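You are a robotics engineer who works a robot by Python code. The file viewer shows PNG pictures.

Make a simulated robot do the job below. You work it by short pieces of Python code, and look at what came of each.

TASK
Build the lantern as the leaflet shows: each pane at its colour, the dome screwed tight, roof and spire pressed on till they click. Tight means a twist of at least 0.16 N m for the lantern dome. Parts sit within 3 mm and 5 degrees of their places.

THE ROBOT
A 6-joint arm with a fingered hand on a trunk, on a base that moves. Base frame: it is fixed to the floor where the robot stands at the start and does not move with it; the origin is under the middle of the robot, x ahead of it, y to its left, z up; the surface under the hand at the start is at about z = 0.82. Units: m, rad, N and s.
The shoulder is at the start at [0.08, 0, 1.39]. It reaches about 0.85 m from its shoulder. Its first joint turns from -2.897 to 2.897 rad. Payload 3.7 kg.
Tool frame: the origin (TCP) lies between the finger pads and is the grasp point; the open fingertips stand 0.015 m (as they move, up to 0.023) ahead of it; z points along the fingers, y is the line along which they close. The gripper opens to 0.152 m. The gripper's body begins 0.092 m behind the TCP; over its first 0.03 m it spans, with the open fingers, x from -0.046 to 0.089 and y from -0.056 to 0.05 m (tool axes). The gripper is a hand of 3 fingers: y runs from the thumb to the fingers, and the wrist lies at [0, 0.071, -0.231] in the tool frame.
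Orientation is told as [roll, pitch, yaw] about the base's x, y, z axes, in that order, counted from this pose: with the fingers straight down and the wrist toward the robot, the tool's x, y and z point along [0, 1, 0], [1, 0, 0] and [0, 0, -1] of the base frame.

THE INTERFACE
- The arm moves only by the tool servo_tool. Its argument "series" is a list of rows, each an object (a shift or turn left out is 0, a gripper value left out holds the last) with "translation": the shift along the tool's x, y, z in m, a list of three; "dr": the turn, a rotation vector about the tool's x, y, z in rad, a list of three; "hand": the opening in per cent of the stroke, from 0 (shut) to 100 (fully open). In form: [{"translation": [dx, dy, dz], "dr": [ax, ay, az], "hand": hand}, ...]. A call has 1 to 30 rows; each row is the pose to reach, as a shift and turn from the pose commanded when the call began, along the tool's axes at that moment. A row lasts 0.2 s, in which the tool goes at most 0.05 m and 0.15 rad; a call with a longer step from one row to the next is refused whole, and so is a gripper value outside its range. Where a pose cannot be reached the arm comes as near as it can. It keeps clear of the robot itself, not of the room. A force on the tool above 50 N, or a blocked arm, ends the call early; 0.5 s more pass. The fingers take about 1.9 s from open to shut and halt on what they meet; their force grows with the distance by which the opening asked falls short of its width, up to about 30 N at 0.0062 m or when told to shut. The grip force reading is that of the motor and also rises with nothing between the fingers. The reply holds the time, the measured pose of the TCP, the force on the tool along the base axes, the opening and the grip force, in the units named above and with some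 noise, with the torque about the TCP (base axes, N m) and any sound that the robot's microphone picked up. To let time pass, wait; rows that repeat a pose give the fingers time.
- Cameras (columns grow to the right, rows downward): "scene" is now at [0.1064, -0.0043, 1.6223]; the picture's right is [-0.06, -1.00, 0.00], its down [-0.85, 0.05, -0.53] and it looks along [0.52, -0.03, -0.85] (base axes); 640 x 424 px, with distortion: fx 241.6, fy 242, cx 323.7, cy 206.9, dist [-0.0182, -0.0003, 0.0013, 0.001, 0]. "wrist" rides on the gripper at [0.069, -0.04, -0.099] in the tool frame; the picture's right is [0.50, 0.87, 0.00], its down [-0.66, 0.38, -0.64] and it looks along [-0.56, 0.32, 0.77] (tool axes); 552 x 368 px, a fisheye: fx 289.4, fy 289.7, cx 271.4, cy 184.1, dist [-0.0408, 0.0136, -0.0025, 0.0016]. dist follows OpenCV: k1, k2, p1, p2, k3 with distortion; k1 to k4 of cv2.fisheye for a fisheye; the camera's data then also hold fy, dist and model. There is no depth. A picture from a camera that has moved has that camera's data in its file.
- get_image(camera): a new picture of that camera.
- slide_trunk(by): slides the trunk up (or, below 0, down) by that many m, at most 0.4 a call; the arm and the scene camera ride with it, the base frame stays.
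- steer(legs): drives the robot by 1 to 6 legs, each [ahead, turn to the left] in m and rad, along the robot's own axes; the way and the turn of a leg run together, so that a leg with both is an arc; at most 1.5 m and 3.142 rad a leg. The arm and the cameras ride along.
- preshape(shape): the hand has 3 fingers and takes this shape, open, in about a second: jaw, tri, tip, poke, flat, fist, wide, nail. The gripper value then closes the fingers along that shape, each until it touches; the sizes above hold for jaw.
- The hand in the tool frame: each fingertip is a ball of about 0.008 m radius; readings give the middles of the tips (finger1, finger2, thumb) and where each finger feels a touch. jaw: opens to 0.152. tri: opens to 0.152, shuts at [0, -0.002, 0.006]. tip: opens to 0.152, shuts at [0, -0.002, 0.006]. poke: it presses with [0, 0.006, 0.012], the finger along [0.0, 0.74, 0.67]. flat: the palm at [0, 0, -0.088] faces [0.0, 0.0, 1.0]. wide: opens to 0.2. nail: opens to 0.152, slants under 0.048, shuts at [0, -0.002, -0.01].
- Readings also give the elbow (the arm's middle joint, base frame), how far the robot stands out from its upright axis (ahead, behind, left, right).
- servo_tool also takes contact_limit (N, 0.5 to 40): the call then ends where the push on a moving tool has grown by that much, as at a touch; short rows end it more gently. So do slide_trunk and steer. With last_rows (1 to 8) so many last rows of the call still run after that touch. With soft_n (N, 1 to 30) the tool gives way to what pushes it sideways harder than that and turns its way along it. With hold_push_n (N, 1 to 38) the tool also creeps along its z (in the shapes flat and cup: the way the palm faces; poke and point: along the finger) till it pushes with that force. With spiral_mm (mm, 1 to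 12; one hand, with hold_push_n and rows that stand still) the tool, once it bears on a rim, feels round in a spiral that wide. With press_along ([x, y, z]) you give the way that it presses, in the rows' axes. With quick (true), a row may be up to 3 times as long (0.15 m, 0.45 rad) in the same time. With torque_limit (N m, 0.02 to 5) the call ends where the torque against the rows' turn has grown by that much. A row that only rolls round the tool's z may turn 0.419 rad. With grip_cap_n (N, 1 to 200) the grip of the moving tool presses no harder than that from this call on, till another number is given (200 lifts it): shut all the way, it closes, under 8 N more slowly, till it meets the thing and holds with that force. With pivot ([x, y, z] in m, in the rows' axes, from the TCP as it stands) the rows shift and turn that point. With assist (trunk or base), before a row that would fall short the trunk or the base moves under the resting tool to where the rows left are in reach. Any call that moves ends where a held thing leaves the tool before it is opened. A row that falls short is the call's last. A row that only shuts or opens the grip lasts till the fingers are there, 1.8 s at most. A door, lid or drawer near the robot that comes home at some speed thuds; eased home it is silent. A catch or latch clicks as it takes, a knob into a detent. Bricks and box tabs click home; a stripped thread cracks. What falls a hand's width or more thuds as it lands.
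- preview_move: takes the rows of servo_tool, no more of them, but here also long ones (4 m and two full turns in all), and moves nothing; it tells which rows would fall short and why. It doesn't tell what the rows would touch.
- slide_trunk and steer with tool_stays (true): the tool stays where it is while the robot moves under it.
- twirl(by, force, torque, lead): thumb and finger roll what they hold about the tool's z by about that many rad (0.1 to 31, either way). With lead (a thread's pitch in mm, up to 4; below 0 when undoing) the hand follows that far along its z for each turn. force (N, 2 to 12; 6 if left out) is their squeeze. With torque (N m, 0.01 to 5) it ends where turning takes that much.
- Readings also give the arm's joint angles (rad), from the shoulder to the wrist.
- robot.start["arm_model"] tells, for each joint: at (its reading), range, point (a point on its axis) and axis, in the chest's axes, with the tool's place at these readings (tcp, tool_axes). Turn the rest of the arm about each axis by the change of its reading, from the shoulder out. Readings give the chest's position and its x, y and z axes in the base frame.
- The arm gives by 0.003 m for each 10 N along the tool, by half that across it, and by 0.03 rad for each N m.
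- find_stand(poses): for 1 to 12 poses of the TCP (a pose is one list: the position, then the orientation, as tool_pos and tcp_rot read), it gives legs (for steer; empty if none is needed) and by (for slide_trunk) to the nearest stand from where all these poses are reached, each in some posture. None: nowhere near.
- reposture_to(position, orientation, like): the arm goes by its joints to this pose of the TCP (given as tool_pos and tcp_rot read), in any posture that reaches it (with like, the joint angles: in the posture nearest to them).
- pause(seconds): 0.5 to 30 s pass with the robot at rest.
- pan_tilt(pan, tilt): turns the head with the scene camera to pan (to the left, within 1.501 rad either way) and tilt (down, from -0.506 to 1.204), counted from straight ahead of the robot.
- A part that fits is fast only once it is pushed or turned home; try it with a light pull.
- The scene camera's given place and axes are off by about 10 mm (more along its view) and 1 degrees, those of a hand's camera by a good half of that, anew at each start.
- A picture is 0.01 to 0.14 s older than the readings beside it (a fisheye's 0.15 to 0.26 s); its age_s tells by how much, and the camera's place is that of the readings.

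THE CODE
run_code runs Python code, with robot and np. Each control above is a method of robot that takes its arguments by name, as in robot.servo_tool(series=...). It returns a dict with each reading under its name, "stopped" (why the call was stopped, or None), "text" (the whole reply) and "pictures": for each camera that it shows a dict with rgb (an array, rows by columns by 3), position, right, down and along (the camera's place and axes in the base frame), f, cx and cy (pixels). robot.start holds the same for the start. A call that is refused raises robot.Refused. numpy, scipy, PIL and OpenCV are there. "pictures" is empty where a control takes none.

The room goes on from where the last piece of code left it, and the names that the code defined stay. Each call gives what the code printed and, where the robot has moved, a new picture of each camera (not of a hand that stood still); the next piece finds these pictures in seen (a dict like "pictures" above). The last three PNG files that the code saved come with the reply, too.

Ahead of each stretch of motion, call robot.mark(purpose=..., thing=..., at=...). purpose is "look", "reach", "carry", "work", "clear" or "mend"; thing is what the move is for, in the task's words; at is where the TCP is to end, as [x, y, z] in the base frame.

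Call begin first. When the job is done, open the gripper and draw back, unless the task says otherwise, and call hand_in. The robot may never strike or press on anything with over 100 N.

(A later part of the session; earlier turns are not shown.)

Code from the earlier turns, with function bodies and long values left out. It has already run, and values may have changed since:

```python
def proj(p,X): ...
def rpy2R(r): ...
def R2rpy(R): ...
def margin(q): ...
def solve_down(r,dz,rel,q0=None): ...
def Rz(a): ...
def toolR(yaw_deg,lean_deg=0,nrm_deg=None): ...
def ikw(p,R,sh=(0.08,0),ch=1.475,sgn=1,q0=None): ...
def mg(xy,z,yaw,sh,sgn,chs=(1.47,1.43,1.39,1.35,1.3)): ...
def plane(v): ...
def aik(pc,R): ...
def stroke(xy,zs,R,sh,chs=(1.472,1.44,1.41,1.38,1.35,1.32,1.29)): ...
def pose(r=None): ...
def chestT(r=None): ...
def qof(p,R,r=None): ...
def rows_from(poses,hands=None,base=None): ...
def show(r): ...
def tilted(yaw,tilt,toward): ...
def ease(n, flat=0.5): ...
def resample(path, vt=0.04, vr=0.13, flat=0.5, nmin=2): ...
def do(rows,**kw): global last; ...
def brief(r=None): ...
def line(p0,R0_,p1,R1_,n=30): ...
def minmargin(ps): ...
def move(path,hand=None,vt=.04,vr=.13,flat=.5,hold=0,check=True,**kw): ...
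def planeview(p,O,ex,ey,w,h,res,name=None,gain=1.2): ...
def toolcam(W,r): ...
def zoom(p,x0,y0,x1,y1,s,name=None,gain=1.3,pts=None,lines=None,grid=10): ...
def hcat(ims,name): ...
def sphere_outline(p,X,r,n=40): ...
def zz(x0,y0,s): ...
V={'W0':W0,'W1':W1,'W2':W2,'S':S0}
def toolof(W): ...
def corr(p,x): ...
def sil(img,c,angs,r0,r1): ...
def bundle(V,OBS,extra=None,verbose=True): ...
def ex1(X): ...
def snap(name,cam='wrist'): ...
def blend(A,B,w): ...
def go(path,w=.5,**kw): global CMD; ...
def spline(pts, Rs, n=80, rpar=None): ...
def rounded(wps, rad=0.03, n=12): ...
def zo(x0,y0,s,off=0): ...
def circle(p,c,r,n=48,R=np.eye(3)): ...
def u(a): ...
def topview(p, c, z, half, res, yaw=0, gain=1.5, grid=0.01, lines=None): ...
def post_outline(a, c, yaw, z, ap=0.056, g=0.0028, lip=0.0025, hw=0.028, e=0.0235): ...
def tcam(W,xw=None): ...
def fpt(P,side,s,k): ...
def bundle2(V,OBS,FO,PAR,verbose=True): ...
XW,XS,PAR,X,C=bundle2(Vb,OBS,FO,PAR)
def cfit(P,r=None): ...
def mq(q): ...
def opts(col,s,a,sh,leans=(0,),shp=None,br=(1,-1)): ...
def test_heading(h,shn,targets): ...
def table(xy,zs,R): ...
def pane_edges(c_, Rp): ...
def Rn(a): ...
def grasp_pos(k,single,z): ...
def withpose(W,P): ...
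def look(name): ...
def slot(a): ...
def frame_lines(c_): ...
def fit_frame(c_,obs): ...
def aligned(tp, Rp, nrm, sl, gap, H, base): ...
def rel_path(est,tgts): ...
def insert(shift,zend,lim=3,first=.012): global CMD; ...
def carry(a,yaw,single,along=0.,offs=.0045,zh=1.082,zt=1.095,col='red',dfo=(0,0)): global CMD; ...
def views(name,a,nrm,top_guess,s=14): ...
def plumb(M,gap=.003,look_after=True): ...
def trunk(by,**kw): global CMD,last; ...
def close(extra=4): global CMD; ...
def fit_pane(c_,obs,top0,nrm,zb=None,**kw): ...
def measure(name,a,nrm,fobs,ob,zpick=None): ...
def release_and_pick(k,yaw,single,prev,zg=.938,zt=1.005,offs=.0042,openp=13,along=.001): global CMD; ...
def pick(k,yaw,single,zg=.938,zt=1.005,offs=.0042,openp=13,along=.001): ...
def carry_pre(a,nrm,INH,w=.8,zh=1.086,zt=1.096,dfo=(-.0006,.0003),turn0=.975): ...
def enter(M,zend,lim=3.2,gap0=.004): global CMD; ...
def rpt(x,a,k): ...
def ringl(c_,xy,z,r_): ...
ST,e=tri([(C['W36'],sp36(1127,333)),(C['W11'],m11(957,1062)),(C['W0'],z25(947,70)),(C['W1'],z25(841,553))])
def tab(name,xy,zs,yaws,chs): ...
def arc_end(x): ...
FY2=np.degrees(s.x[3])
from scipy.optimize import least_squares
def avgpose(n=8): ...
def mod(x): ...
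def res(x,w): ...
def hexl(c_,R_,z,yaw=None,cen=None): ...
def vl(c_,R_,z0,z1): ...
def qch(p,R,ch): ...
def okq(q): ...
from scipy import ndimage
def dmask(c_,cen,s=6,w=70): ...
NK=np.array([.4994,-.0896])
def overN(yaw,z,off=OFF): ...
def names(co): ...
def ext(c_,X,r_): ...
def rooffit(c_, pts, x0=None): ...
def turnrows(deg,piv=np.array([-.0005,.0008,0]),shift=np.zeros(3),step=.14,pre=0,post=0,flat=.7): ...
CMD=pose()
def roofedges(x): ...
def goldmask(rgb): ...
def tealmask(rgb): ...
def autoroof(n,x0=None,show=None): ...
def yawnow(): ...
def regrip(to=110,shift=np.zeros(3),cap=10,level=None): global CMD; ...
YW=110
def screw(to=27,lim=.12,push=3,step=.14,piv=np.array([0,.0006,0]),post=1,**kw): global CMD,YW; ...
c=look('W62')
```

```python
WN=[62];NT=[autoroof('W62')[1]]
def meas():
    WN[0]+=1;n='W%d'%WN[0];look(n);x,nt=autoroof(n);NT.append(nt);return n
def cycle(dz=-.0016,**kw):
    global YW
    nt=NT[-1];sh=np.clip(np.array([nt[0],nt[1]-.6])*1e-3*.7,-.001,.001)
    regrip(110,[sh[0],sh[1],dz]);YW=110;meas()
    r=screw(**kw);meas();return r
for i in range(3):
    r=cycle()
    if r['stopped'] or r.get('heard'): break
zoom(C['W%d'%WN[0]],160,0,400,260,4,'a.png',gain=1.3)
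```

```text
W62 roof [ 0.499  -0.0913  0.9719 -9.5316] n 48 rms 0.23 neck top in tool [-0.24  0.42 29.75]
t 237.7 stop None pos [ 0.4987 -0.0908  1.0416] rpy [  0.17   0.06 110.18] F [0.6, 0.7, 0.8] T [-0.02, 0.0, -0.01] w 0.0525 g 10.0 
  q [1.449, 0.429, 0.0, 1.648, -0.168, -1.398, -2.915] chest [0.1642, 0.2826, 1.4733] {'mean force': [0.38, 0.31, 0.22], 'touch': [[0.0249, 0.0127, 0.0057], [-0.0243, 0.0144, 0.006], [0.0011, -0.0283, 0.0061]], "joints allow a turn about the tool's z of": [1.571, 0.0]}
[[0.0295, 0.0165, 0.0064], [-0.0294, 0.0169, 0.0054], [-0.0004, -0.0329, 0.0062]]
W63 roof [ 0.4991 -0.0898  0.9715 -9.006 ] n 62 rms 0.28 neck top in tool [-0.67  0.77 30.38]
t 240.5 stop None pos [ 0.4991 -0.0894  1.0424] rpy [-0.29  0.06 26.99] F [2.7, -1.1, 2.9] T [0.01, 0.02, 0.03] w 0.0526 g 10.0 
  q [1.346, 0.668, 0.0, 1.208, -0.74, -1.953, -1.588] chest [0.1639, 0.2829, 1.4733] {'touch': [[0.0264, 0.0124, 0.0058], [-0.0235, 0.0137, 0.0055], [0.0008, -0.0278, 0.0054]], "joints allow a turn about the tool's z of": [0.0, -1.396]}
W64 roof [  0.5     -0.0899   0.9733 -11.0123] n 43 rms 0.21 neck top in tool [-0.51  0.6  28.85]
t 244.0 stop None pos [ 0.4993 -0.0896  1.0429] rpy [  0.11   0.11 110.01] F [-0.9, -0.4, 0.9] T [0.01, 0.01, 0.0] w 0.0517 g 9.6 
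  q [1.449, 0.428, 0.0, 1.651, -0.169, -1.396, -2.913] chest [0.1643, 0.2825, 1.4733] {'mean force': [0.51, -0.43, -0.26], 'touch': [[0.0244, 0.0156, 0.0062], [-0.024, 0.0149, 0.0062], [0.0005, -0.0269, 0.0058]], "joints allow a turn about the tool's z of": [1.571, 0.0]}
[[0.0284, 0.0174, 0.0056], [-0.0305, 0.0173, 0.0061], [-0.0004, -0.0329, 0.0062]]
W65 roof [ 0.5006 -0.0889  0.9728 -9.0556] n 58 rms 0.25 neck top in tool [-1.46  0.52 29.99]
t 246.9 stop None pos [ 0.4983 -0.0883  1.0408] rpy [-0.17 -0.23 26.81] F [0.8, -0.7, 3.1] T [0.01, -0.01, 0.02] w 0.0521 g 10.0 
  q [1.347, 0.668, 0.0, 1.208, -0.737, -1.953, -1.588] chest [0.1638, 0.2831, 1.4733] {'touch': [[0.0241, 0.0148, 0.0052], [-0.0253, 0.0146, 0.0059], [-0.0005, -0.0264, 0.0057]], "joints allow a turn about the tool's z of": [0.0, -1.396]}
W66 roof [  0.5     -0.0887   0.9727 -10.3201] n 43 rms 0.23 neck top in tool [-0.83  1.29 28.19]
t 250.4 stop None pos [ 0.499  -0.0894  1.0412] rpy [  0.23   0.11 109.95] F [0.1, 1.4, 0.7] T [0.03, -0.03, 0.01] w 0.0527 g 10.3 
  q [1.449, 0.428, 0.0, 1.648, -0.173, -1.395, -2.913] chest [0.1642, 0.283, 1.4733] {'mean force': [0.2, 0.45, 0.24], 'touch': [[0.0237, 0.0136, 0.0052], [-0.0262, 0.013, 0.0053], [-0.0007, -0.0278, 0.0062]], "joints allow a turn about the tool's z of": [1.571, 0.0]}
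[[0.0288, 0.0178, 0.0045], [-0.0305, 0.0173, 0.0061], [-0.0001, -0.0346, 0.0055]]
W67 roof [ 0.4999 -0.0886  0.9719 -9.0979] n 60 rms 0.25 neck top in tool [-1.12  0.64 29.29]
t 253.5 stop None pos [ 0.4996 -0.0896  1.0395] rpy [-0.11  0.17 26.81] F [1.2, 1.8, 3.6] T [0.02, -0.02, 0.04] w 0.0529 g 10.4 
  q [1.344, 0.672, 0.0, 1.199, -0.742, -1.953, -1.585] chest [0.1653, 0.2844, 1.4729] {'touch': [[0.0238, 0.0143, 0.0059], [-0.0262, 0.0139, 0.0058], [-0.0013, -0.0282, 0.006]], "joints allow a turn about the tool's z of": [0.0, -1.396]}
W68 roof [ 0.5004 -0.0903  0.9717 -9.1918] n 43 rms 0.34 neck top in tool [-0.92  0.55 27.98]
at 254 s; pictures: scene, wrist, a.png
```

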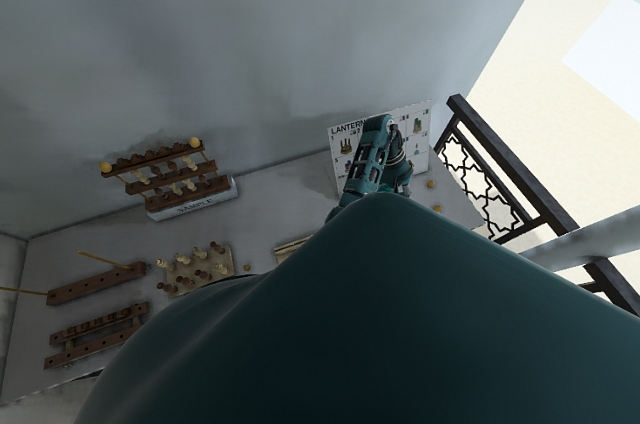

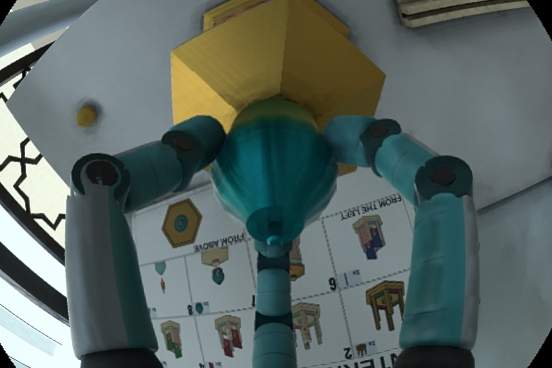

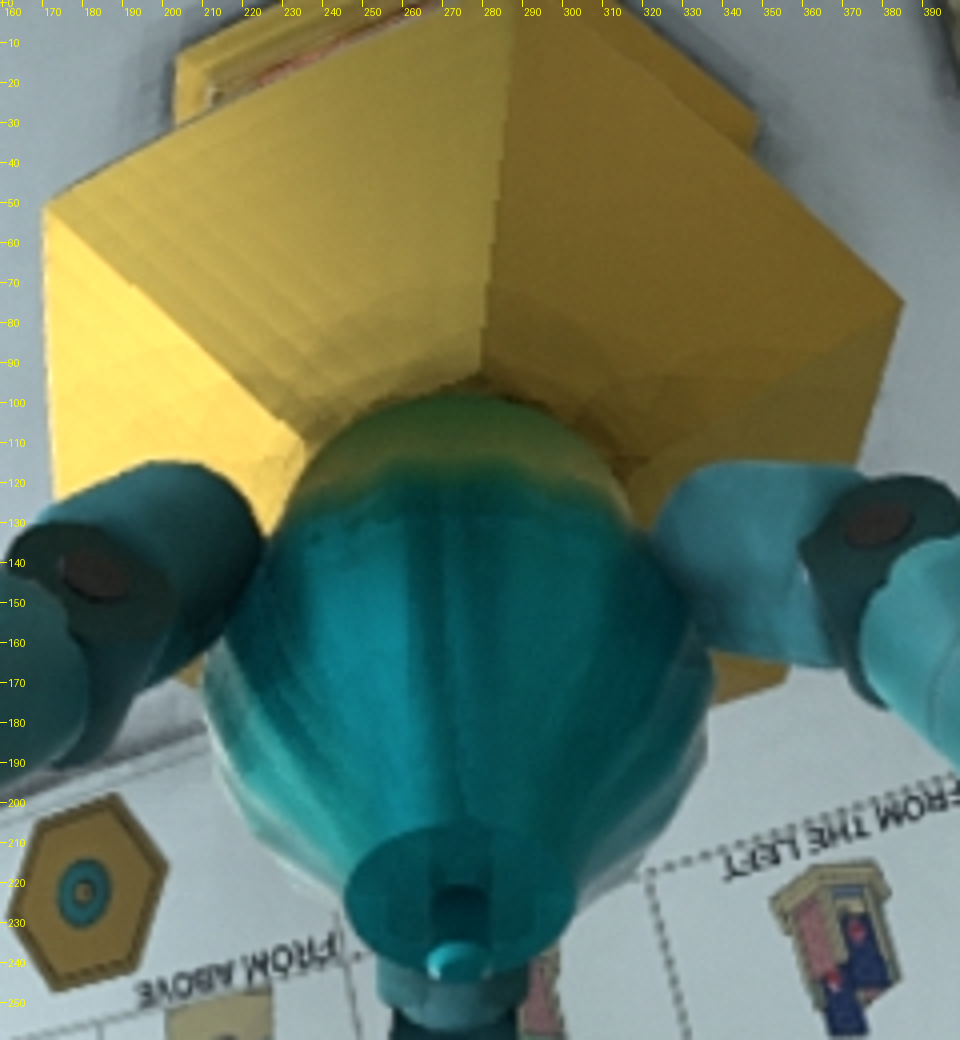

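```python
def autodisc(n,cen,z0,r0=.0109,show=None,free=False):
    c_=C[n];rgb=c_['rgb'].astype(float);x=np.r_[cen,z0];ang=np.arange(0,360,8)
    for wd in (5,2.5,1.5):
        obs=[]
        for a in ang:
            uv,uo=proj(c_,[np.r_[x[:2]+r0*u(a),x[2]],np.r_[x[:2]+r0*u(a+1),x[2]]]);tn=(uo-uv)/np.linalg.norm(uo-uv);nn=np.array([-tn[1],tn[0]])
            uc=proj(c_,x)[0]
            if abs(uv[0]-uc[0])<11 and uv[1]>uc[1]: continue
            ds=np.arange(-wd-1,wd+1.01,.25);pr=0
            for o in (-1,0,1):
                Q=uv+tn*o+ds[:,None]*nn;pr=pr+np.stack([ndimage.map_coordinates(rgb[...,j],[Q[:,1],Q[:,0]],order=1) for j in range(3)],1)/3
            gr=np.linalg.norm(pr[4:]-pr[:-4],axis=1);dd=ds[2:-2];j=gr.argmax()
            if gr[j]<6 or j in(0,len(gr)-1): continue
            w_=np.clip(gr-gr[j]*.6,0,None)*(abs(dd-dd[j])<1.3);obs.append((a,uv+nn*(w_@dd/w_.sum()),nn))
        def f(y):
            X=np.array([np.r_[y[:2]+r0*u(o[0]),y[2]] for o in obs])
            return np.r_[((proj(c_,X)-np.array([o[1] for o in obs]))*np.array([o[2] for o in obs])).sum(1),(y[:2]-cen)*(300 if free else 1e4)]
        s2=least_squares(f,x,loss='soft_l1',f_scale=.3,x_scale=1e-3);x=s2.x
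    return x,len(obs),np.std(s2.fun)
import io,contextlib
def depth(n,h0=.054):
    with contextlib.redirect_stdout(io.StringIO()): x,nt=autoroof(n)
    tp,tR=toolof(V[n]);d,k,e=autodisc(n,x[:2],tp[2]+.0245,free=True)
    print(n,'disc over neck top mm',round((d[2]-x[2]-.04)*1e3,2),'off',((d[:2]-x[:2])*1e3).round(1),'disc in tool',(tR.T@(d-tp)*1e3).round(1),k,round(e,2))
for k in range(59,69): depth('W%d'%k)
```

```text
W59 disc over neck top mm 57.85 off [ 0.1 -1. ] disc in tool [ -0.4   0.6 -25.8] 38 0.19
W60 disc over neck top mm 57.25 off [-0.7  0.4] disc in tool [ -0.5   0.5 -25.8] 32 0.14
W61 disc over neck top mm 57.2 off [-0.3 -0.6] disc in tool [  0.7   0.5 -26.4] 38 0.14
W62 disc over neck top mm 56.8 off [-0.6  0.8] disc in tool [  0.4   0.2 -27.1] 33 0.3
W63 disc over neck top mm 56.63 off [-0.2 -0.5] disc in tool [ -0.2   0.3 -26.2] 38 0.16
W64 disc over neck top mm 56.29 off [-0.9  0.6] disc in tool [  0.2   0.  -27.4] 33 0.17
W65 disc over neck top mm 56.08 off [-0.3 -0.7] disc in tool [ -0.8  -0.2 -26.1] 39 0.21
W66 disc over neck top mm 55.26 off [-1.1 -0.3] disc in tool [ -0.7   0.4 -27.1] 31 0.16
W67 disc over neck top mm 55.45 off [-0.5 -0.8] disc in tool [ -0.1  -0.1 -26.2] 38 0.21
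W68 disc over neck top mm 54.61 off [-0.7  0.4] disc in tool [ -0.4  -0.1 -26.6] 32 0.33
at 254 s; pictures: none, as the robot has not moved
```

```python
for i in range(4):
    r=cycle(dz=-.0015);depth('W%d'%WN[0])
    if r['stopped'] or r.get('heard'): break
zoom(C['W%d'%WN[0]],160,0,400,260,4,'a.png',gain=1.3)
```

```text
t 257.2 stop None pos [ 0.4992 -0.0902  1.0404] rpy [  0.23   0.06 109.72] F [0.1, 1.3, 0.3] T [-0.02, -0.04, 0.01] w 0.0522 g 10.6 
  q [1.449, 0.428, 0.0, 1.641, -0.173, -1.391, -2.909] chest [0.1655, 0.2841, 1.4729] {'mean force': [0.16, 0.83, 0.25], 'touch': [[0.0245, 0.0129, 0.0055], [-0.0234, 0.0136, 0.0059], [0.001, -0.0292, 0.006]], "joints allow a turn about the tool's z of": [1.571, 0.0]}
[[0.0292, 0.0164, 0.0058], [-0.0294, 0.0164, 0.0058], [0.0007, -0.0334, 0.0054]]
W69 roof [ 0.5    -0.0892  0.9725 -9.1477] n 57 rms 0.18 neck top in tool [-1.3   0.64 27.82]
t 260.0 stop None pos [ 0.4984 -0.0886  1.039 ] rpy [-0.23 -0.17 26.87] F [1.1, 1.9, 2.5] T [-0.01, -0.02, 0.03] w 0.0525 g 10.2 
  q [1.347, 0.67, 0.0, 1.197, -0.735, -1.946, -1.585] chest [0.1654, 0.2847, 1.4729] {'touch': [[0.0249, 0.0121, 0.0061], [-0.0235, 0.0134, 0.0055], [0.0008, -0.0281, 0.006]], "joints allow a turn about the tool's z of": [0.0, -1.396]}
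W70 roof [  0.4995  -0.0883   0.9726 -10.7297] n 42 rms 0.33 neck top in tool [ 0.    1.11 26.56]
W70 disc over neck top mm 53.92 off [-1.1 -0.4] disc in tool [ -0.    0.1 -27.4] 34 0.2
t 263.7 stop None pos [ 0.4986 -0.0891  1.0388] rpy [  0.23   0.   110.12] F [0.8, -0.3, 0.8] T [0.03, -0.01, 0.0] w 0.0525 g 10.0 
  q [1.449, 0.428, 0.0, 1.639, -0.169, -1.386, -2.915] chest [0.1646, 0.2839, 1.4732] {'mean force': [0.33, -0.03, 0.33], 'touch': [[0.0243, 0.0155, 0.0063], [-0.0241, 0.015, 0.0068], [-0.0003, -0.0269, 0.006]], "joints allow a turn about the tool's z of": [1.571, 0.0]}
[[0.03, 0.0171, 0.0055], [-0.0295, 0.0165, 0.0059], [0.0005, -0.0324, 0.0057]]
W71 roof [ 0.4996 -0.0877  0.9722 -9.0533] n 58 rms 0.18 neck top in tool [-1.49  1.17 26.65]
t 266.8 stop None pos [ 0.497  -0.0891  1.0384] rpy [-0.34  0.17 26.99] F [0.4, 0.2, 2.6] T [0.0, -0.05, 0.02] w 0.0525 g 9.6 
  q [1.346, 0.665, 0.0, 1.201, -0.74, -1.946, -1.581] chest [0.164, 0.2846, 1.4727] {'touch': [[0.0239, 0.0161, 0.0062], [-0.0251, 0.0149, 0.0061], [-0.0002, -0.0281, 0.006]], "joints allow a turn about the tool's z of": [0.0, -1.396]}
W72 roof [ 0.4991 -0.0901  0.9729 -9.2935] n 42 rms 0.32 neck top in tool [-1.44  1.3  25.55]
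W72 disc over neck top mm 53.37 off [-0.8  0.7] disc in tool [ -0.8   0.8 -27.8] 32 0.17
t 270.4 stop None pos [ 0.4984 -0.091   1.0389] rpy [  0.29   0.   109.72] F [0.5, 0.8, 0.0] T [0.05, 0.0, 0.01] w 0.05 g 10.4 
  q [1.449, 0.428, 0.0, 1.635, -0.175, -1.382, -2.908] chest [0.1644, 0.2841, 1.4727] {'mean force': [0.67, 0.38, 0.1], 'touch': [[0.0235, 0.014, 0.0059], [-0.0268, 0.0155, 0.0071], [-0.0011, -0.0275, 0.0064]], "joints allow a turn about the tool's z of": [1.571, 0.0]}
[[0.0285, 0.0167, 0.0054], [-0.0309, 0.0186, 0.0056], [-0.0001, -0.0315, 0.0056]]
W73 roof [ 0.4992 -0.0892  0.973  -9.1702] n 58 rms 0.17 neck top in tool [-1.52  1.52 25.85]
t 273.5 stop None pos [ 0.498  -0.0889  1.037 ] rpy [-0.11  0.11 26.93] F [-0.4, 1.9, 1.8] T [0.07, -0.01, 0.01] w 0.0504 g 10.1 
  q [1.347, 0.668, 0.0, 1.19, -0.737, -1.943, -1.578] chest [0.1637, 0.285, 1.4727] {'touch': [[0.0238, 0.0142, 0.006], [-0.0261, 0.0149, 0.0064], [-0.0011, -0.0268, 0.0057]], "joints allow a turn about the tool's z of": [0.175, -1.396]}
W74 roof [ 0.4999 -0.0897  0.9728 -9.2585] n 43 rms 0.27 neck top in tool [-1.04  1.47 24.29]
W74 disc over neck top mm 52.34 off [-0.1  0.4] disc in tool [ -0.8   1.4 -28.1] 30 0.19
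t 277.1 stop None pos [ 0.4999 -0.09    1.0361] rpy [  0.17   0.06 110.12] F [-0.1, 0.6, 0.4] T [-0.04, -0.01, -0.02] w 0.0512 g 10.3 
  q [1.45, 0.424, 0.0, 1.634, -0.168, -1.375, -2.913] chest [0.1643, 0.2843, 1.4727] {'mean force': [0.02, 0.49, 0.06], 'touch': [[0.0236, 0.0132, 0.0063], [-0.0252, 0.014, 0.0061], [-0.0011, -0.0281, 0.0055]], "joints allow a turn about the tool's z of": [1.571, 0.0]}
[[0.0285, 0.0167, 0.0054], [-0.0299, 0.0178, 0.0065], [-0.0002, -0.0339, 0.0064]]
W75 roof [ 0.5007 -0.0882  0.972  -9.15  ] n 56 rms 0.15 neck top in tool [-1.53  1.44 24.29]
t 279.9 stop None pos [ 0.4977 -0.0911  1.0357] rpy [-0.11  0.23 26.99] F [-0.3, 2.4, 2.9] T [0.0, 0.03, 0.06] w 0.0515 g 9.5 
  q [1.346, 0.67, 0.0, 1.183, -0.737, -1.937, -1.578] chest [0.1641, 0.2853, 1.4717] {'touch': [[0.0243, 0.0141, 0.0057], [-0.0256, 0.0137, 0.0062], [-0.0013, -0.0275, 0.007]], "joints allow a turn about the tool's z of": [0.175, -1.396]}
W76 roof [  0.4993  -0.0918   0.9725 -10.9778] n 40 rms 0.35 neck top in tool [-1.37  1.16 23.33]
W76 disc over neck top mm 51.9 off [-0.5  0.7] disc in tool [ -0.6   0.8 -28.6] 34 0.29
at 280 s; pictures: scene, wrist, a.png
```

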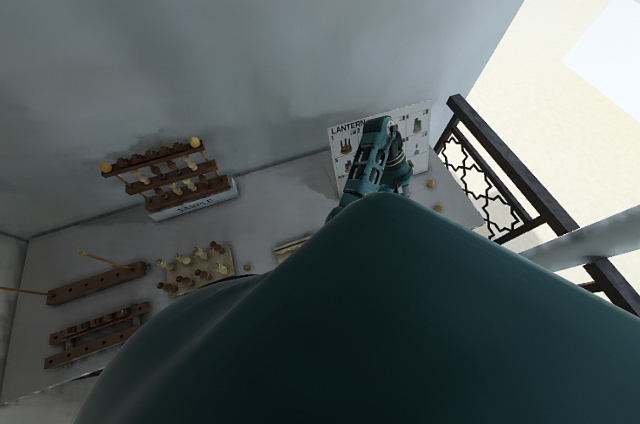

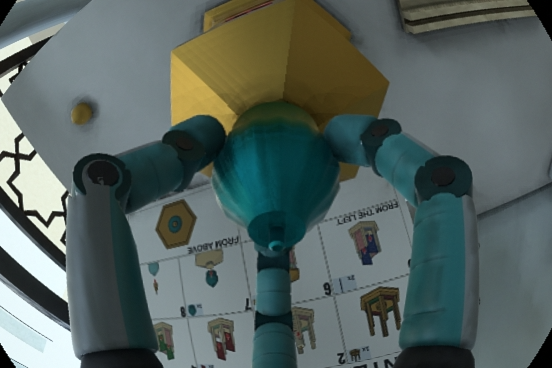

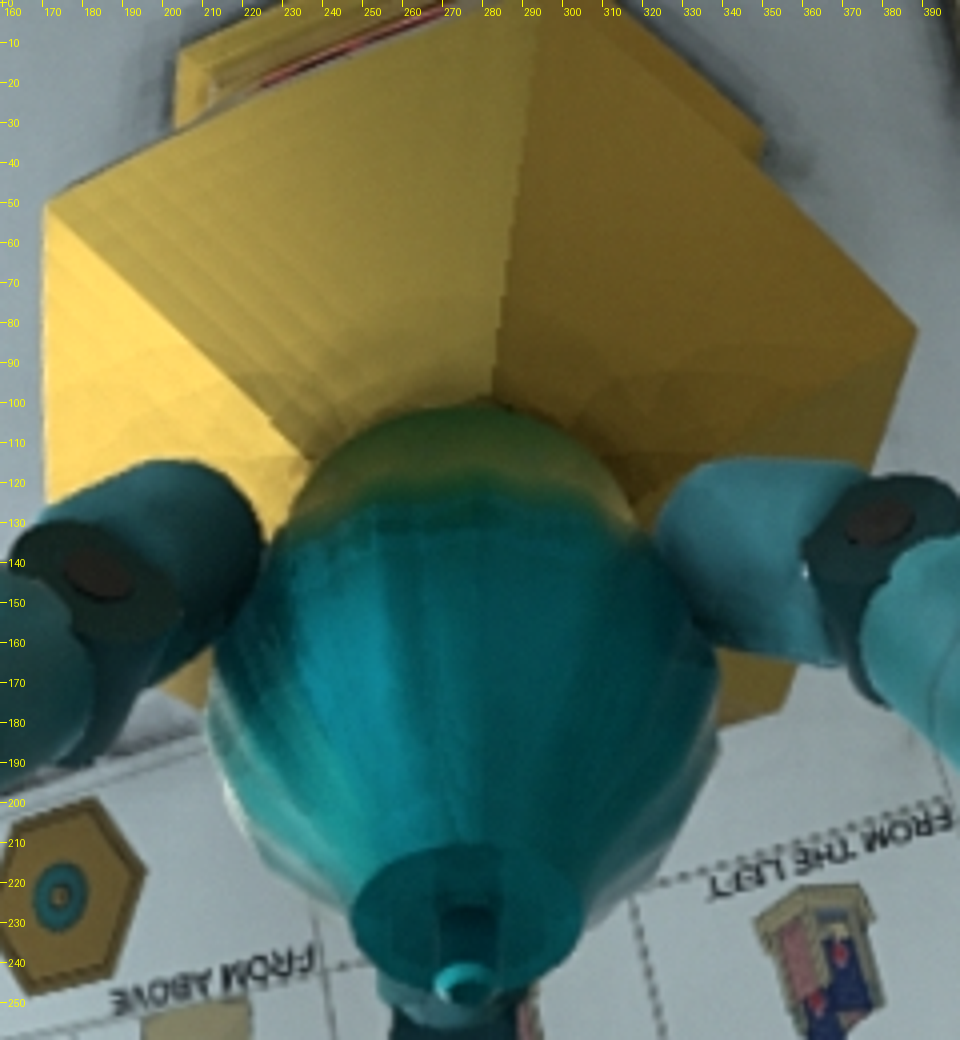

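```python
for i in range(3):
    r=cycle(dz=-.0032 if i==0 else -.0019);depth('W%d'%WN[0])
    if r['stopped'] or r.get('heard'): break
zoom(C['W%d'%WN[0]],160,0,400,260,4,'a.png',gain=1.3)
```

```text
t 283.7 stop None pos [ 0.4985 -0.0921  1.0383] rpy [  0.11   0.29 109.89] F [-0.1, -0.3, -0.2] T [0.04, 0.02, 0.07] w 0.0503 g 10.1 
  q [1.45, 0.424, 0.0, 1.635, -0.169, -1.375, -2.909] chest [0.1644, 0.2844, 1.4735] {'mean force': [0.52, -0.04, 0.0], 'touch': [[0.0245, 0.0159, 0.0056], [-0.0255, 0.0146, 0.0068], [0.0006, -0.0252, 0.0065]], "joints allow a turn about the tool's z of": [1.571, 0.0]}
[[0.0306, 0.018, 0.0058], [-0.0296, 0.0173, 0.0065], [0.0001, -0.0319, 0.0058]]
W77 roof [ 0.499  -0.0897  0.973  -9.169 ] n 58 rms 0.17 neck top in tool [-1.18  2.27 25.06]
t 286.8 stop None pos [ 0.4968 -0.0905  1.0374] rpy [-0.23  0.29 26.81] F [-1.6, 1.7, 2.7] T [0.0, -0.01, 0.02] w 0.0503 g 10.0 
  q [1.347, 0.67, 0.0, 1.185, -0.738, -1.941, -1.576] chest [0.1639, 0.2853, 1.4727] {'touch': [[0.0251, 0.0158, 0.0061], [-0.0248, 0.0148, 0.0075], [0.0007, -0.0255, 0.0061]], "joints allow a turn about the tool's z of": [0.175, -1.396]}
W78 roof [ 0.4993 -0.0908  0.9732 -9.2706] n 43 rms 0.3 neck top in tool [-0.96  1.93 24.  ]
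W78 disc over neck top mm 51.26 off [-0.7  0.8] disc in tool [ -0.1   1.4 -27.3] 32 0.17
t 290.3 stop None pos [ 0.4986 -0.0928  1.0368] rpy [  0.29   0.06 109.84] F [0.1, -1.2, 0.4] T [-0.01, -0.01, -0.03] w 0.0498 g 10.0 
  q [1.449, 0.429, 0.0, 1.627, -0.175, -1.379, -2.908] chest [0.1643, 0.2837, 1.472] {'mean force': [0.32, -0.57, 0.3], 'touch': [[0.024, 0.0154, 0.0059], [-0.0252, 0.0165, 0.0057], [-0.0008, -0.025, 0.0057]], "joints allow a turn about the tool's z of": [1.571, 0.0]}
[[0.0297, 0.0165, 0.0065], [-0.0306, 0.0174, 0.0054], [0.0007, -0.0312, 0.0062]]
W79 roof [ 0.4992 -0.0895  0.9716 -9.1734] n 58 rms 0.19 neck top in tool [-1.42  2.79 25.14]
t 293.4 stop None pos [ 0.4965 -0.0904  1.0356] rpy [-0.06  0.06 26.81] F [-2.2, 1.1, 2.2] T [0.02, 0.02, 0.02] w 0.0505 g 10.1 
  q [1.349, 0.67, 0.0, 1.183, -0.733, -1.939, -1.576] chest [0.164, 0.2842, 1.4728] {'touch': [[0.0242, 0.0148, 0.0058], [-0.0251, 0.0162, 0.0056], [-0.0004, -0.0247, 0.0055]], "joints allow a turn about the tool's z of": [0.175, -1.396]}
W80 roof [ 0.4991 -0.0901  0.9725 -9.3372] n 42 rms 0.33 neck top in tool [-0.83  2.43 23.23]
W80 disc over neck top mm 50.52 off [-0.6  0.6] disc in tool [ -0.1   2.1 -27.3] 29 0.26
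t 296.9 stop None pos [ 0.4993 -0.0913  1.0374] rpy [  0.11   0.   110.01] F [-0.6, -0.4, 0.3] T [0.03, 0.0, 0.02] w 0.0514 g 9.2 
  q [1.45, 0.429, 0.0, 1.627, -0.171, -1.377, -2.911] chest [0.1656, 0.2854, 1.4727] {'mean force': [-0.64, -0.12, 0.35], 'touch': [[0.0245, 0.0145, 0.0052], [-0.0262, 0.0141, 0.0061], [-0.001, -0.0259, 0.0056]], "joints allow a turn about the tool's z of": [1.571, 0.0]}
[[0.0297, 0.0165, 0.0065], [-0.0311, 0.018, 0.0062], [-0.0004, -0.0318, 0.0064]]
W81 roof [ 0.4993 -0.0883  0.972  -9.1701] n 57 rms 0.24 neck top in tool [-1.08  3.   25.37]
t 299.7 stop None pos [ 0.4985 -0.0909  1.0363] rpy [-0.29  0.29 27.1 ] F [-3.7, 2.9, 3.3] T [0.04, 0.02, 0.05] w 0.0518 g 10.3 
  q [1.346, 0.668, 0.0, 1.185, -0.74, -1.936, -1.576] chest [0.1639, 0.2844, 1.4721] {'touch': [[0.0251, 0.0145, 0.0056], [-0.0262, 0.0144, 0.0062], [-0.0008, -0.0269, 0.006]], "joints allow a turn about the tool's z of": [0.175, -1.396]}
W82 roof [  0.5006  -0.0908   0.9729 -10.9764] n 44 rms 0.34 neck top in tool [-0.97  1.94 23.41]
W82 disc over neck top mm 49.63 off [-0.3  0.6] disc in tool [ -0.5   1.7 -26.2] 31 0.19
at 300 s; pictures: scene, wrist, a.png
```

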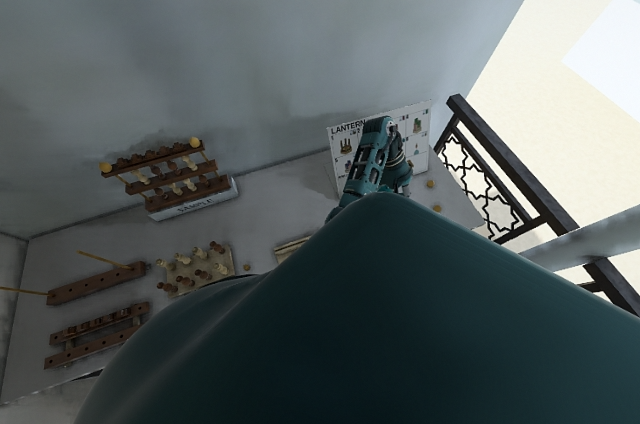

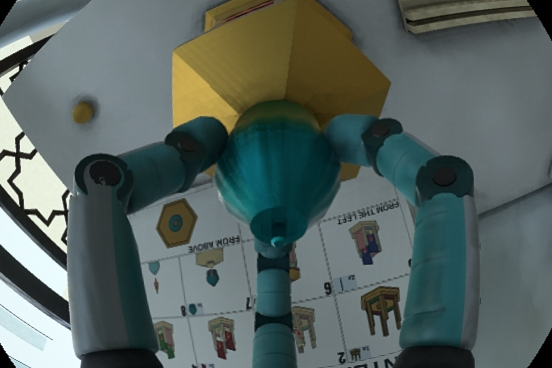

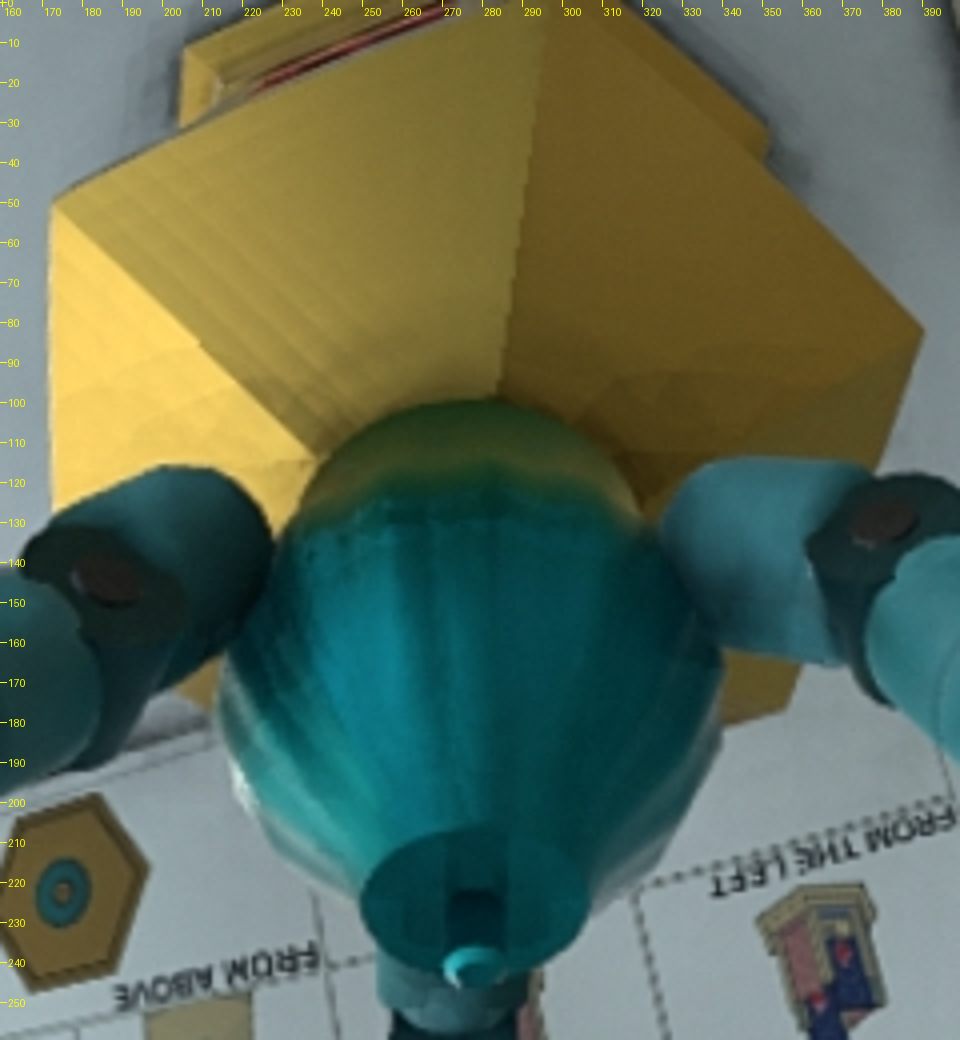

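```python
PIV=np.array([0,.0006,0]);NT110=NT[-2]
def cycle2(dz=-.0017,**kw):
    global YW,PIV,NT110
    Ra=rpy2R([0,0,np.radians(110)]);Rb=rpy2R([0,0,np.radians(YW)])
    d=Ra@np.r_[NT110[:2]*1e-3,0]-(Ra@PIV-Rb@PIV)-Ra@np.array([-.0003,.0008,0])
    sh=Rb.T@d*.9;print('shift',(sh*1e3).round(1))
    regrip(110,[sh[0],sh[1],dz]);YW=110;meas();NT110=NT[-1];PIV=np.r_[NT110[:2]*1e-3*.8,0]
    r=screw(piv=PIV,**kw);meas();return r
for i in range(3):
    r=cycle2(step=.12 if i==0 else .10);depth('W%d'%WN[0])
    if r['stopped'] or r.get('heard'): break
zoom(C['W%d'%WN[0]],160,0,400,260,4,'a.png',gain=1.3)
```

```text
shift [1.3 1.4 0. ]
t 303.3 stop None pos [ 0.4981 -0.0889  1.0361] rpy [  0.17  -0.06 109.72] F [1.0, 0.4, 0.3] T [-0.05, 0.05, -0.02] w 0.0524 g 10.6 
  q [1.445, 0.424, 0.0, 1.632, -0.176, -1.379, -2.904] chest [0.1643, 0.2823, 1.4726] {'mean force': [0.26, -0.13, 0.21], 'touch': [[0.0258, 0.0133, 0.0064], [-0.0232, 0.0125, 0.0063], [0.0006, -0.0277, 0.0054]], "joints allow a turn about the tool's z of": [1.571, 0.0]}
[[0.0293, 0.017, 0.0064], [-0.0286, 0.016, 0.0066], [0.0, -0.034, 0.0056]]
W83 roof [ 0.4986 -0.0886  0.9722 -9.1459] n 57 rms 0.19 neck top in tool [-0.38  0.33 23.91]
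t 306.8 stop None pos [ 0.4989 -0.0902  1.0355] rpy [-0.17  0.11 26.93] F [0.0, -2.4, 2.7] T [0.05, 0.03, 0.06] w 0.0521 g 10.2 
  q [1.344, 0.67, 0.0, 1.183, -0.735, -1.939, -1.571] chest [0.1638, 0.2822, 1.4726] {'touch': [[0.0243, 0.0131, 0.0056], [-0.0233, 0.0127, 0.0062], [0.0012, -0.0282, 0.006]], "joints allow a turn about the tool's z of": [0.175, -1.396]}
W84 roof [ 0.4991 -0.0905  0.9726 -9.4287] n 42 rms 0.23 neck top in tool [-0.34 -0.12 22.82]
W84 disc over neck top mm 48.96 off [-0.3  0.6] disc in tool [  0.2  -0.2 -26.1] 33 0.18
shift [-0.9 -0.   0. ]
t 310.6 stop None pos [ 0.5003 -0.0902  1.0358] rpy [ -0.06   0.06 110.01] F [-0.5, -0.6, -0.2] T [0.02, 0.02, -0.02] w 0.0525 g 10.0 
  q [1.447, 0.424, 0.0, 1.628, -0.169, -1.372, -2.908] chest [0.1642, 0.2821, 1.4726] {'mean force': [-0.7, -0.42, -0.05], 'touch': [[0.0252, 0.0157, 0.0065], [-0.0238, 0.0145, 0.0064], [0.0001, -0.0256, 0.0056]], "joints allow a turn about the tool's z of": [1.571, 0.0]}
[[0.0303, 0.0178, 0.0067], [-0.0296, 0.0168, 0.0054], [0.0003, -0.032, 0.0048]]
W85 roof [ 0.5    -0.0888  0.9728 -9.1454] n 59 rms 0.16 neck top in tool [-0.2   1.78 22.85]
t 312.1 stop stopped in row 3: the torque grew by the amount asked; the commanded pose is now the measured one pos [ 0.5001 -0.0903  1.0356] rpy [ -0.11   0.4  102.22] F [0.5, -0.9, 1.0] T [0.0, 0.05, -0.12] w 0.0522 g 9.8 
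  q [1.426, 0.429, 0.0, 1.616, -0.271, -1.391, -2.765] chest [0.1641, 0.2824, 1.4726] {'touch': [[0.0254, 0.016, 0.0056], [-0.0239, 0.015, 0.006], [-0.0001, -0.0269, 0.0057]], "joints allow a turn about the tool's z of": [1.396, -0.175], 'stopped in row 3': 'the torque grew by the amount asked; the commanded pose is now the measured one'}
W86 roof [ 0.4999 -0.0887  0.973  -9.1863] n 60 rms 0.14 neck top in tool [-0.11  1.81 22.67]
W86 disc over neck top mm 49.13 off [-0.6 -0.5] disc in tool [  0.5   1.1 -26.5] 39 0.15
at 312 s; pictures: scene, wrist, a.png
```

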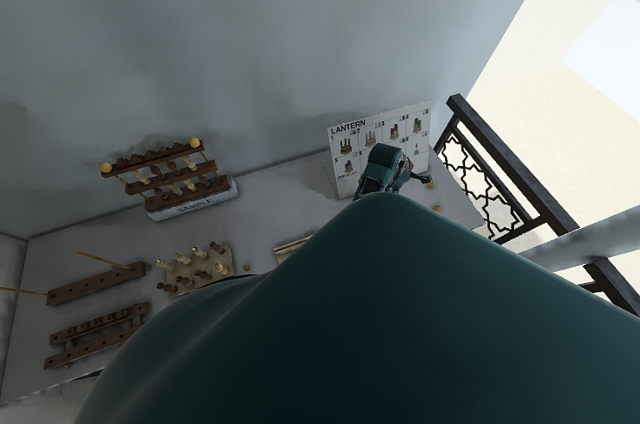

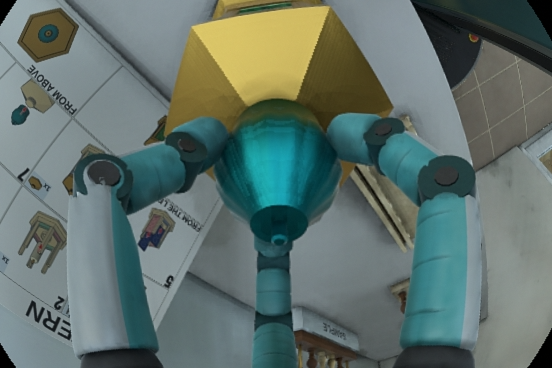

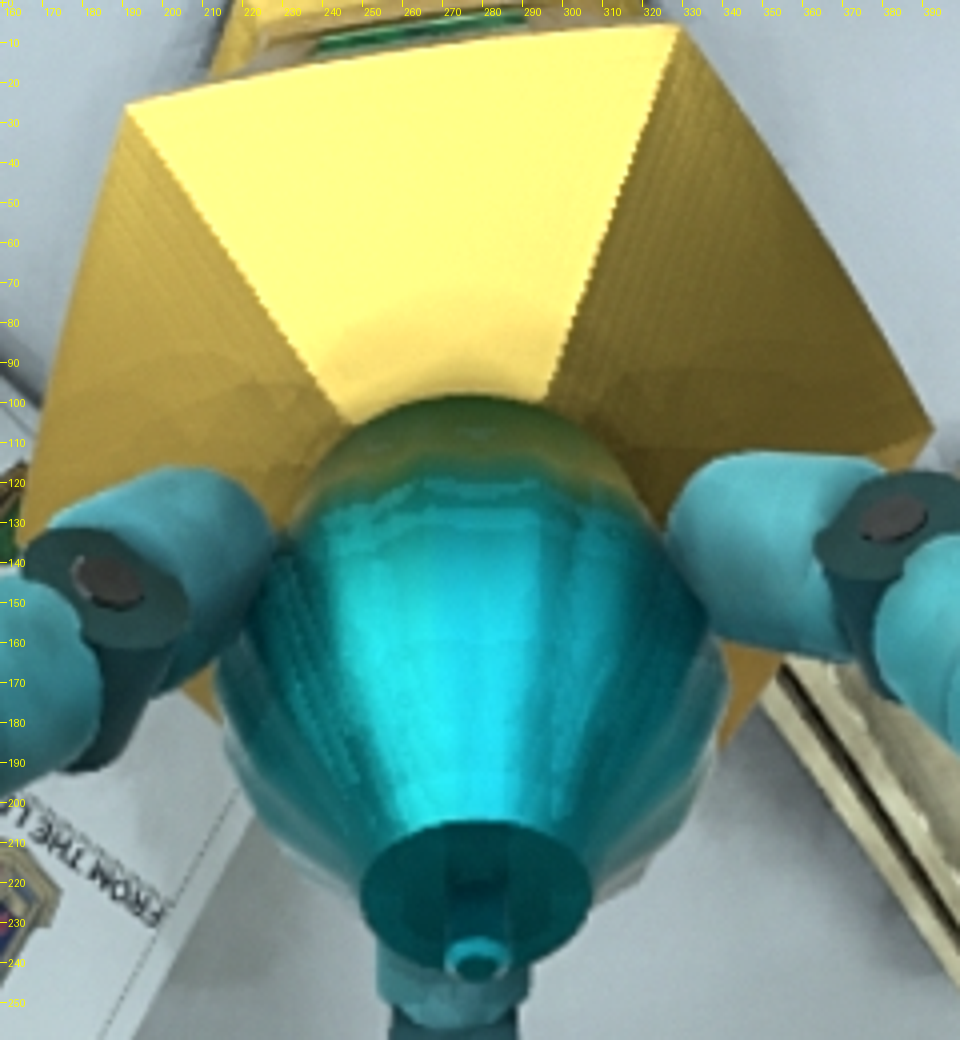

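```python
def nudge(deg,lim,push=6,cap=16,pre=0):
    global YW,CMD
    rows=turnrows(deg,piv=PIV,step=.012,pre=pre,post=3,flat=.9)
    r=do(rows,hold_push_n=push,torque_limit=lim,grip_cap_n=cap);brief(r);CMD=pose();YW=yawnow();return r
r=nudge(2.5,.36,pre=2)
n=meas()
```

```text
t 314.8 stop None pos [ 0.5003 -0.0914  1.0348] rpy [ -0.06   0.74 100.1 ] F [0.1, 0.9, 5.8] T [0.05, 0.06, 0.12] w 0.0518 g 15.8 
  q [1.419, 0.433, 0.0, 1.606, -0.3, -1.391, -2.724] chest [0.164, 0.2858, 1.4731] {'mean force': [-0.31, 0.76, 6.17], 'touch': [[0.0244, 0.0158, 0.0061], [-0.0232, 0.0149, 0.007], [-0.0003, -0.0262, 0.0048]], "joints allow a turn about the tool's z of": [1.396, -0.175]}
W87 roof [ 0.5001 -0.0895  0.9727 -9.0855] n 63 rms 0.24 neck top in tool [-0.14  2.13 22.08]
at 315 s; pictures: scene, wrist
```

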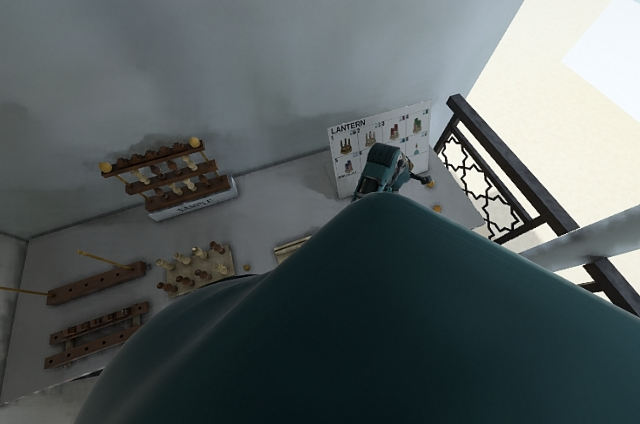

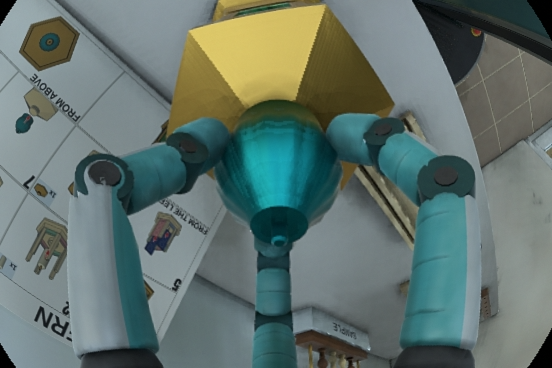

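```python
r=nudge(6,.14)
n=meas();depth(n)
```

```text
t 318.5 stop None pos [ 0.5001 -0.0915  1.0347] rpy [-0.29  0.34 94.08] F [-0.5, 1.0, 6.1] T [0.05, 0.08, 0.18] w 0.0519 g 16.2 
  q [1.408, 0.445, 0.0, 1.587, -0.363, -1.421, -2.621] chest [0.1639, 0.2857, 1.4731] {'mean force': [-0.68, 0.53, 6.09], 'touch': [[0.0243, 0.016, 0.006], [-0.0242, 0.0151, 0.0047], [0.0001, -0.026, 0.005]], "joints allow a turn about the tool's z of": [1.222, -0.349]}
W88 roof [ 0.5002 -0.0894  0.9727 -9.2067] n 61 rms 0.21 neck top in tool [-0.04  2.24 22.03]
W88 disc over neck top mm 48.98 off [-0.5 -0.5] disc in tool [  0.3   1.4 -26.9] 39 0.16
at 318 s; pictures: scene, wrist
```

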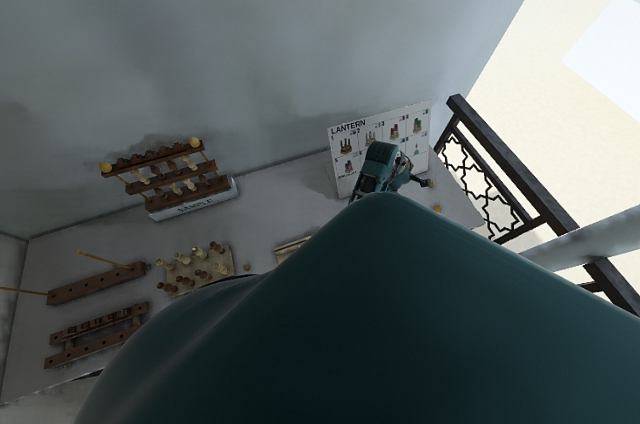

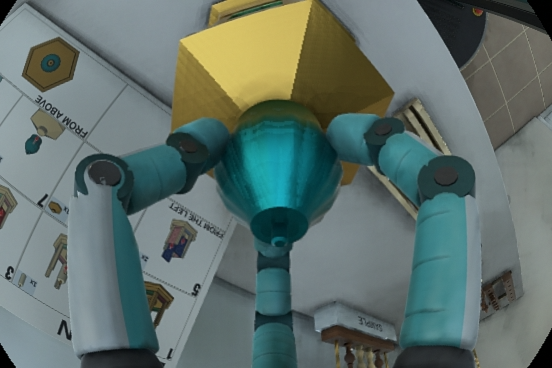

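```python
r=nudge(5.5,.12)
n=meas();depth(n)
ims=[zoom(C[k],205,90,345,250,3.5,gain=1.3) for k in ('W87','W88',n)];hcat(ims,'a.png')
```

```text
t 322.0 stop None pos [ 0.5    -0.0914  1.0346] rpy [-0.17  0.92 88.98] F [-0.5, -1.4, 5.9] T [0.06, 0.04, 0.28] w 0.0516 g 15.8 
  q [1.393, 0.452, 0.0, 1.573, -0.426, -1.445, -2.532] chest [0.1638, 0.2853, 1.4731] {'mean force': [-1.01, -1.21, 6.24], 'touch': [[0.0241, 0.0166, 0.0056], [-0.0244, 0.0155, 0.005], [0.0007, -0.026, 0.0053]], "joints allow a turn about the tool's z of": [1.222, -0.349]}
W89 roof [ 0.5006 -0.0897  0.9721 -9.2754] n 55 rms 0.28 neck top in tool [-0.42  2.16 22.41]
W89 disc over neck top mm 49.37 off [-0.9 -0.2] disc in tool [  0.3   1.1 -27. ] 39 0.17
at 322 s; pictures: scene, wrist, a.png
```

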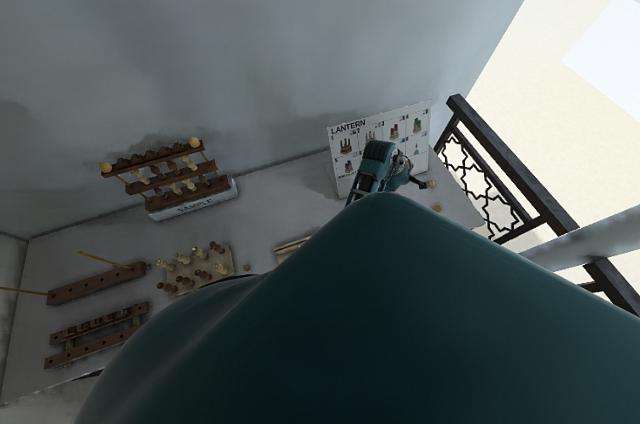

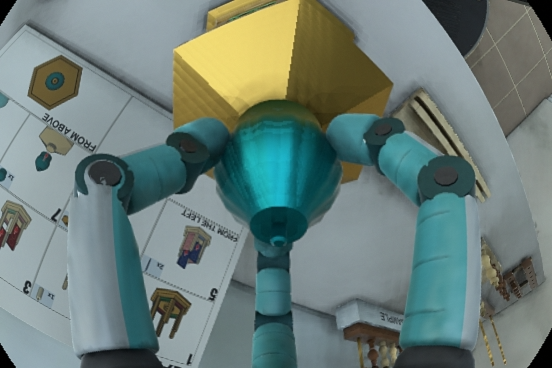

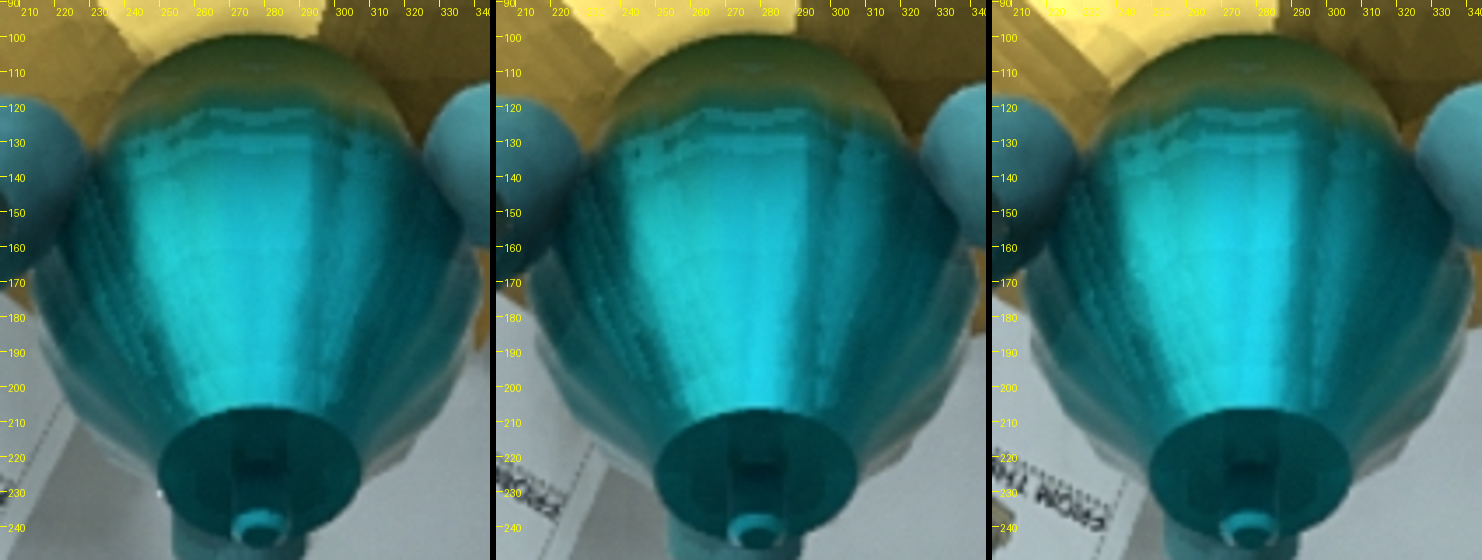

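```python
c=C['W56']
prof=[(.821,.008),(.837,.010),(.845,.007),(.867,.001)]
ims=[zoom(c,462,160,522,245,9,gain=1.8),zoom(c,462,160,522,245,9,gain=1.8,lines=[ringl(c,ST[:2],z,r_) for z,r_ in prof])]
hcat(ims,'a.png')
print([ (n,proj(C[n],ST)[0].round()) for n in C if n.startswith('W') and 20<proj(C[n],ST)[0][0]<540 and 0<proj(C[n],ST)[0][1]<368])
```

```text
[('W0', array([378.,  27.])), ('W1', array([335., 222.])), ('W2', array([391., 311.])), ('W3', array([419., 351.])), ('W5', array([399., 289.])), ('W7', array([411., 336.])), ('W6', array([411., 333.])), ('W9', array([402., 296.])), ('W10', array([401., 296.])), ('W11', array([341., 292.])), ('W12', array([342., 313.])), ('W13', array([372., 277.])), ('W14', array([367., 288.])), ('W15', array([378., 335.])), ('W16', array([378., 336.])), ('W17', array([370., 236.])), ('W18', array([370., 236.])), ('W19', array([417., 263.])), ('W20', array([414., 264.])), ('W21', array([414., 263.])), ('W22', array([432., 300.])), ('W23', array([435., 308.])), ('W25', array([401., 256.])), ('W26', array([397., 248.])), ('W27', array([403., 271.])), ('W28', array([410., 299.])), ('W29', array([124., 214.])), ('W33', array([117., 255.])), ('W34', array([385., 273.])), ('W35', array([397., 333.])), ('W36', array([179., 281.])), ('W37', array([418., 291.])), ('W38', array([423., 334.])), ('W39', array([425., 341.])), ('W40', array([439., 274.])), ('W41', array([470., 219.])), ('W42', array([504., 288.])), ('W43', array([510., 299.])), ('W44', array([510., 298.])), ('W45', array([510., 298.])), ('W46', array([510., 298.])), ('W47', array([508., 301.])), ('W48', array([508., 301.])), ('W49', array([469., 220.])), ('W50', array([434., 274.])), ('W51', array([437., 281.])), ('W52', array([437., 282.])), ('W53', array([430., 263.])), ('W54',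 array([473., 175.])), ('W55', array([509., 228.])), ('W56', array([509., 229.])), ('W57', array([410., 276.])), ('W58', array([411., 279.])), ('W59', array([412., 281.])), ('W61', array([402., 286.])), ('W63', array([400., 287.])), ('W65', array([401., 286.])), ('W67', array([401., 287.])), ('W69', array([402., 287.])), ('W71', array([400., 288.])), ('W73', array([402., 288.])), ('W75', array([401., 289.])), ('W77', array([402., 289.])), ('W79', array([402., 289.])), ('W81', array([401., 288.])), ('W83', array([402., 288.])), ('W85', array([402., 288.])), ('W86', array([432., 276.])), ('W87', array([441., 274.])), ('W88', array([462., 259.])), ('W89', array([481., 249.]))]
at 322 s; pictures: a.png
```

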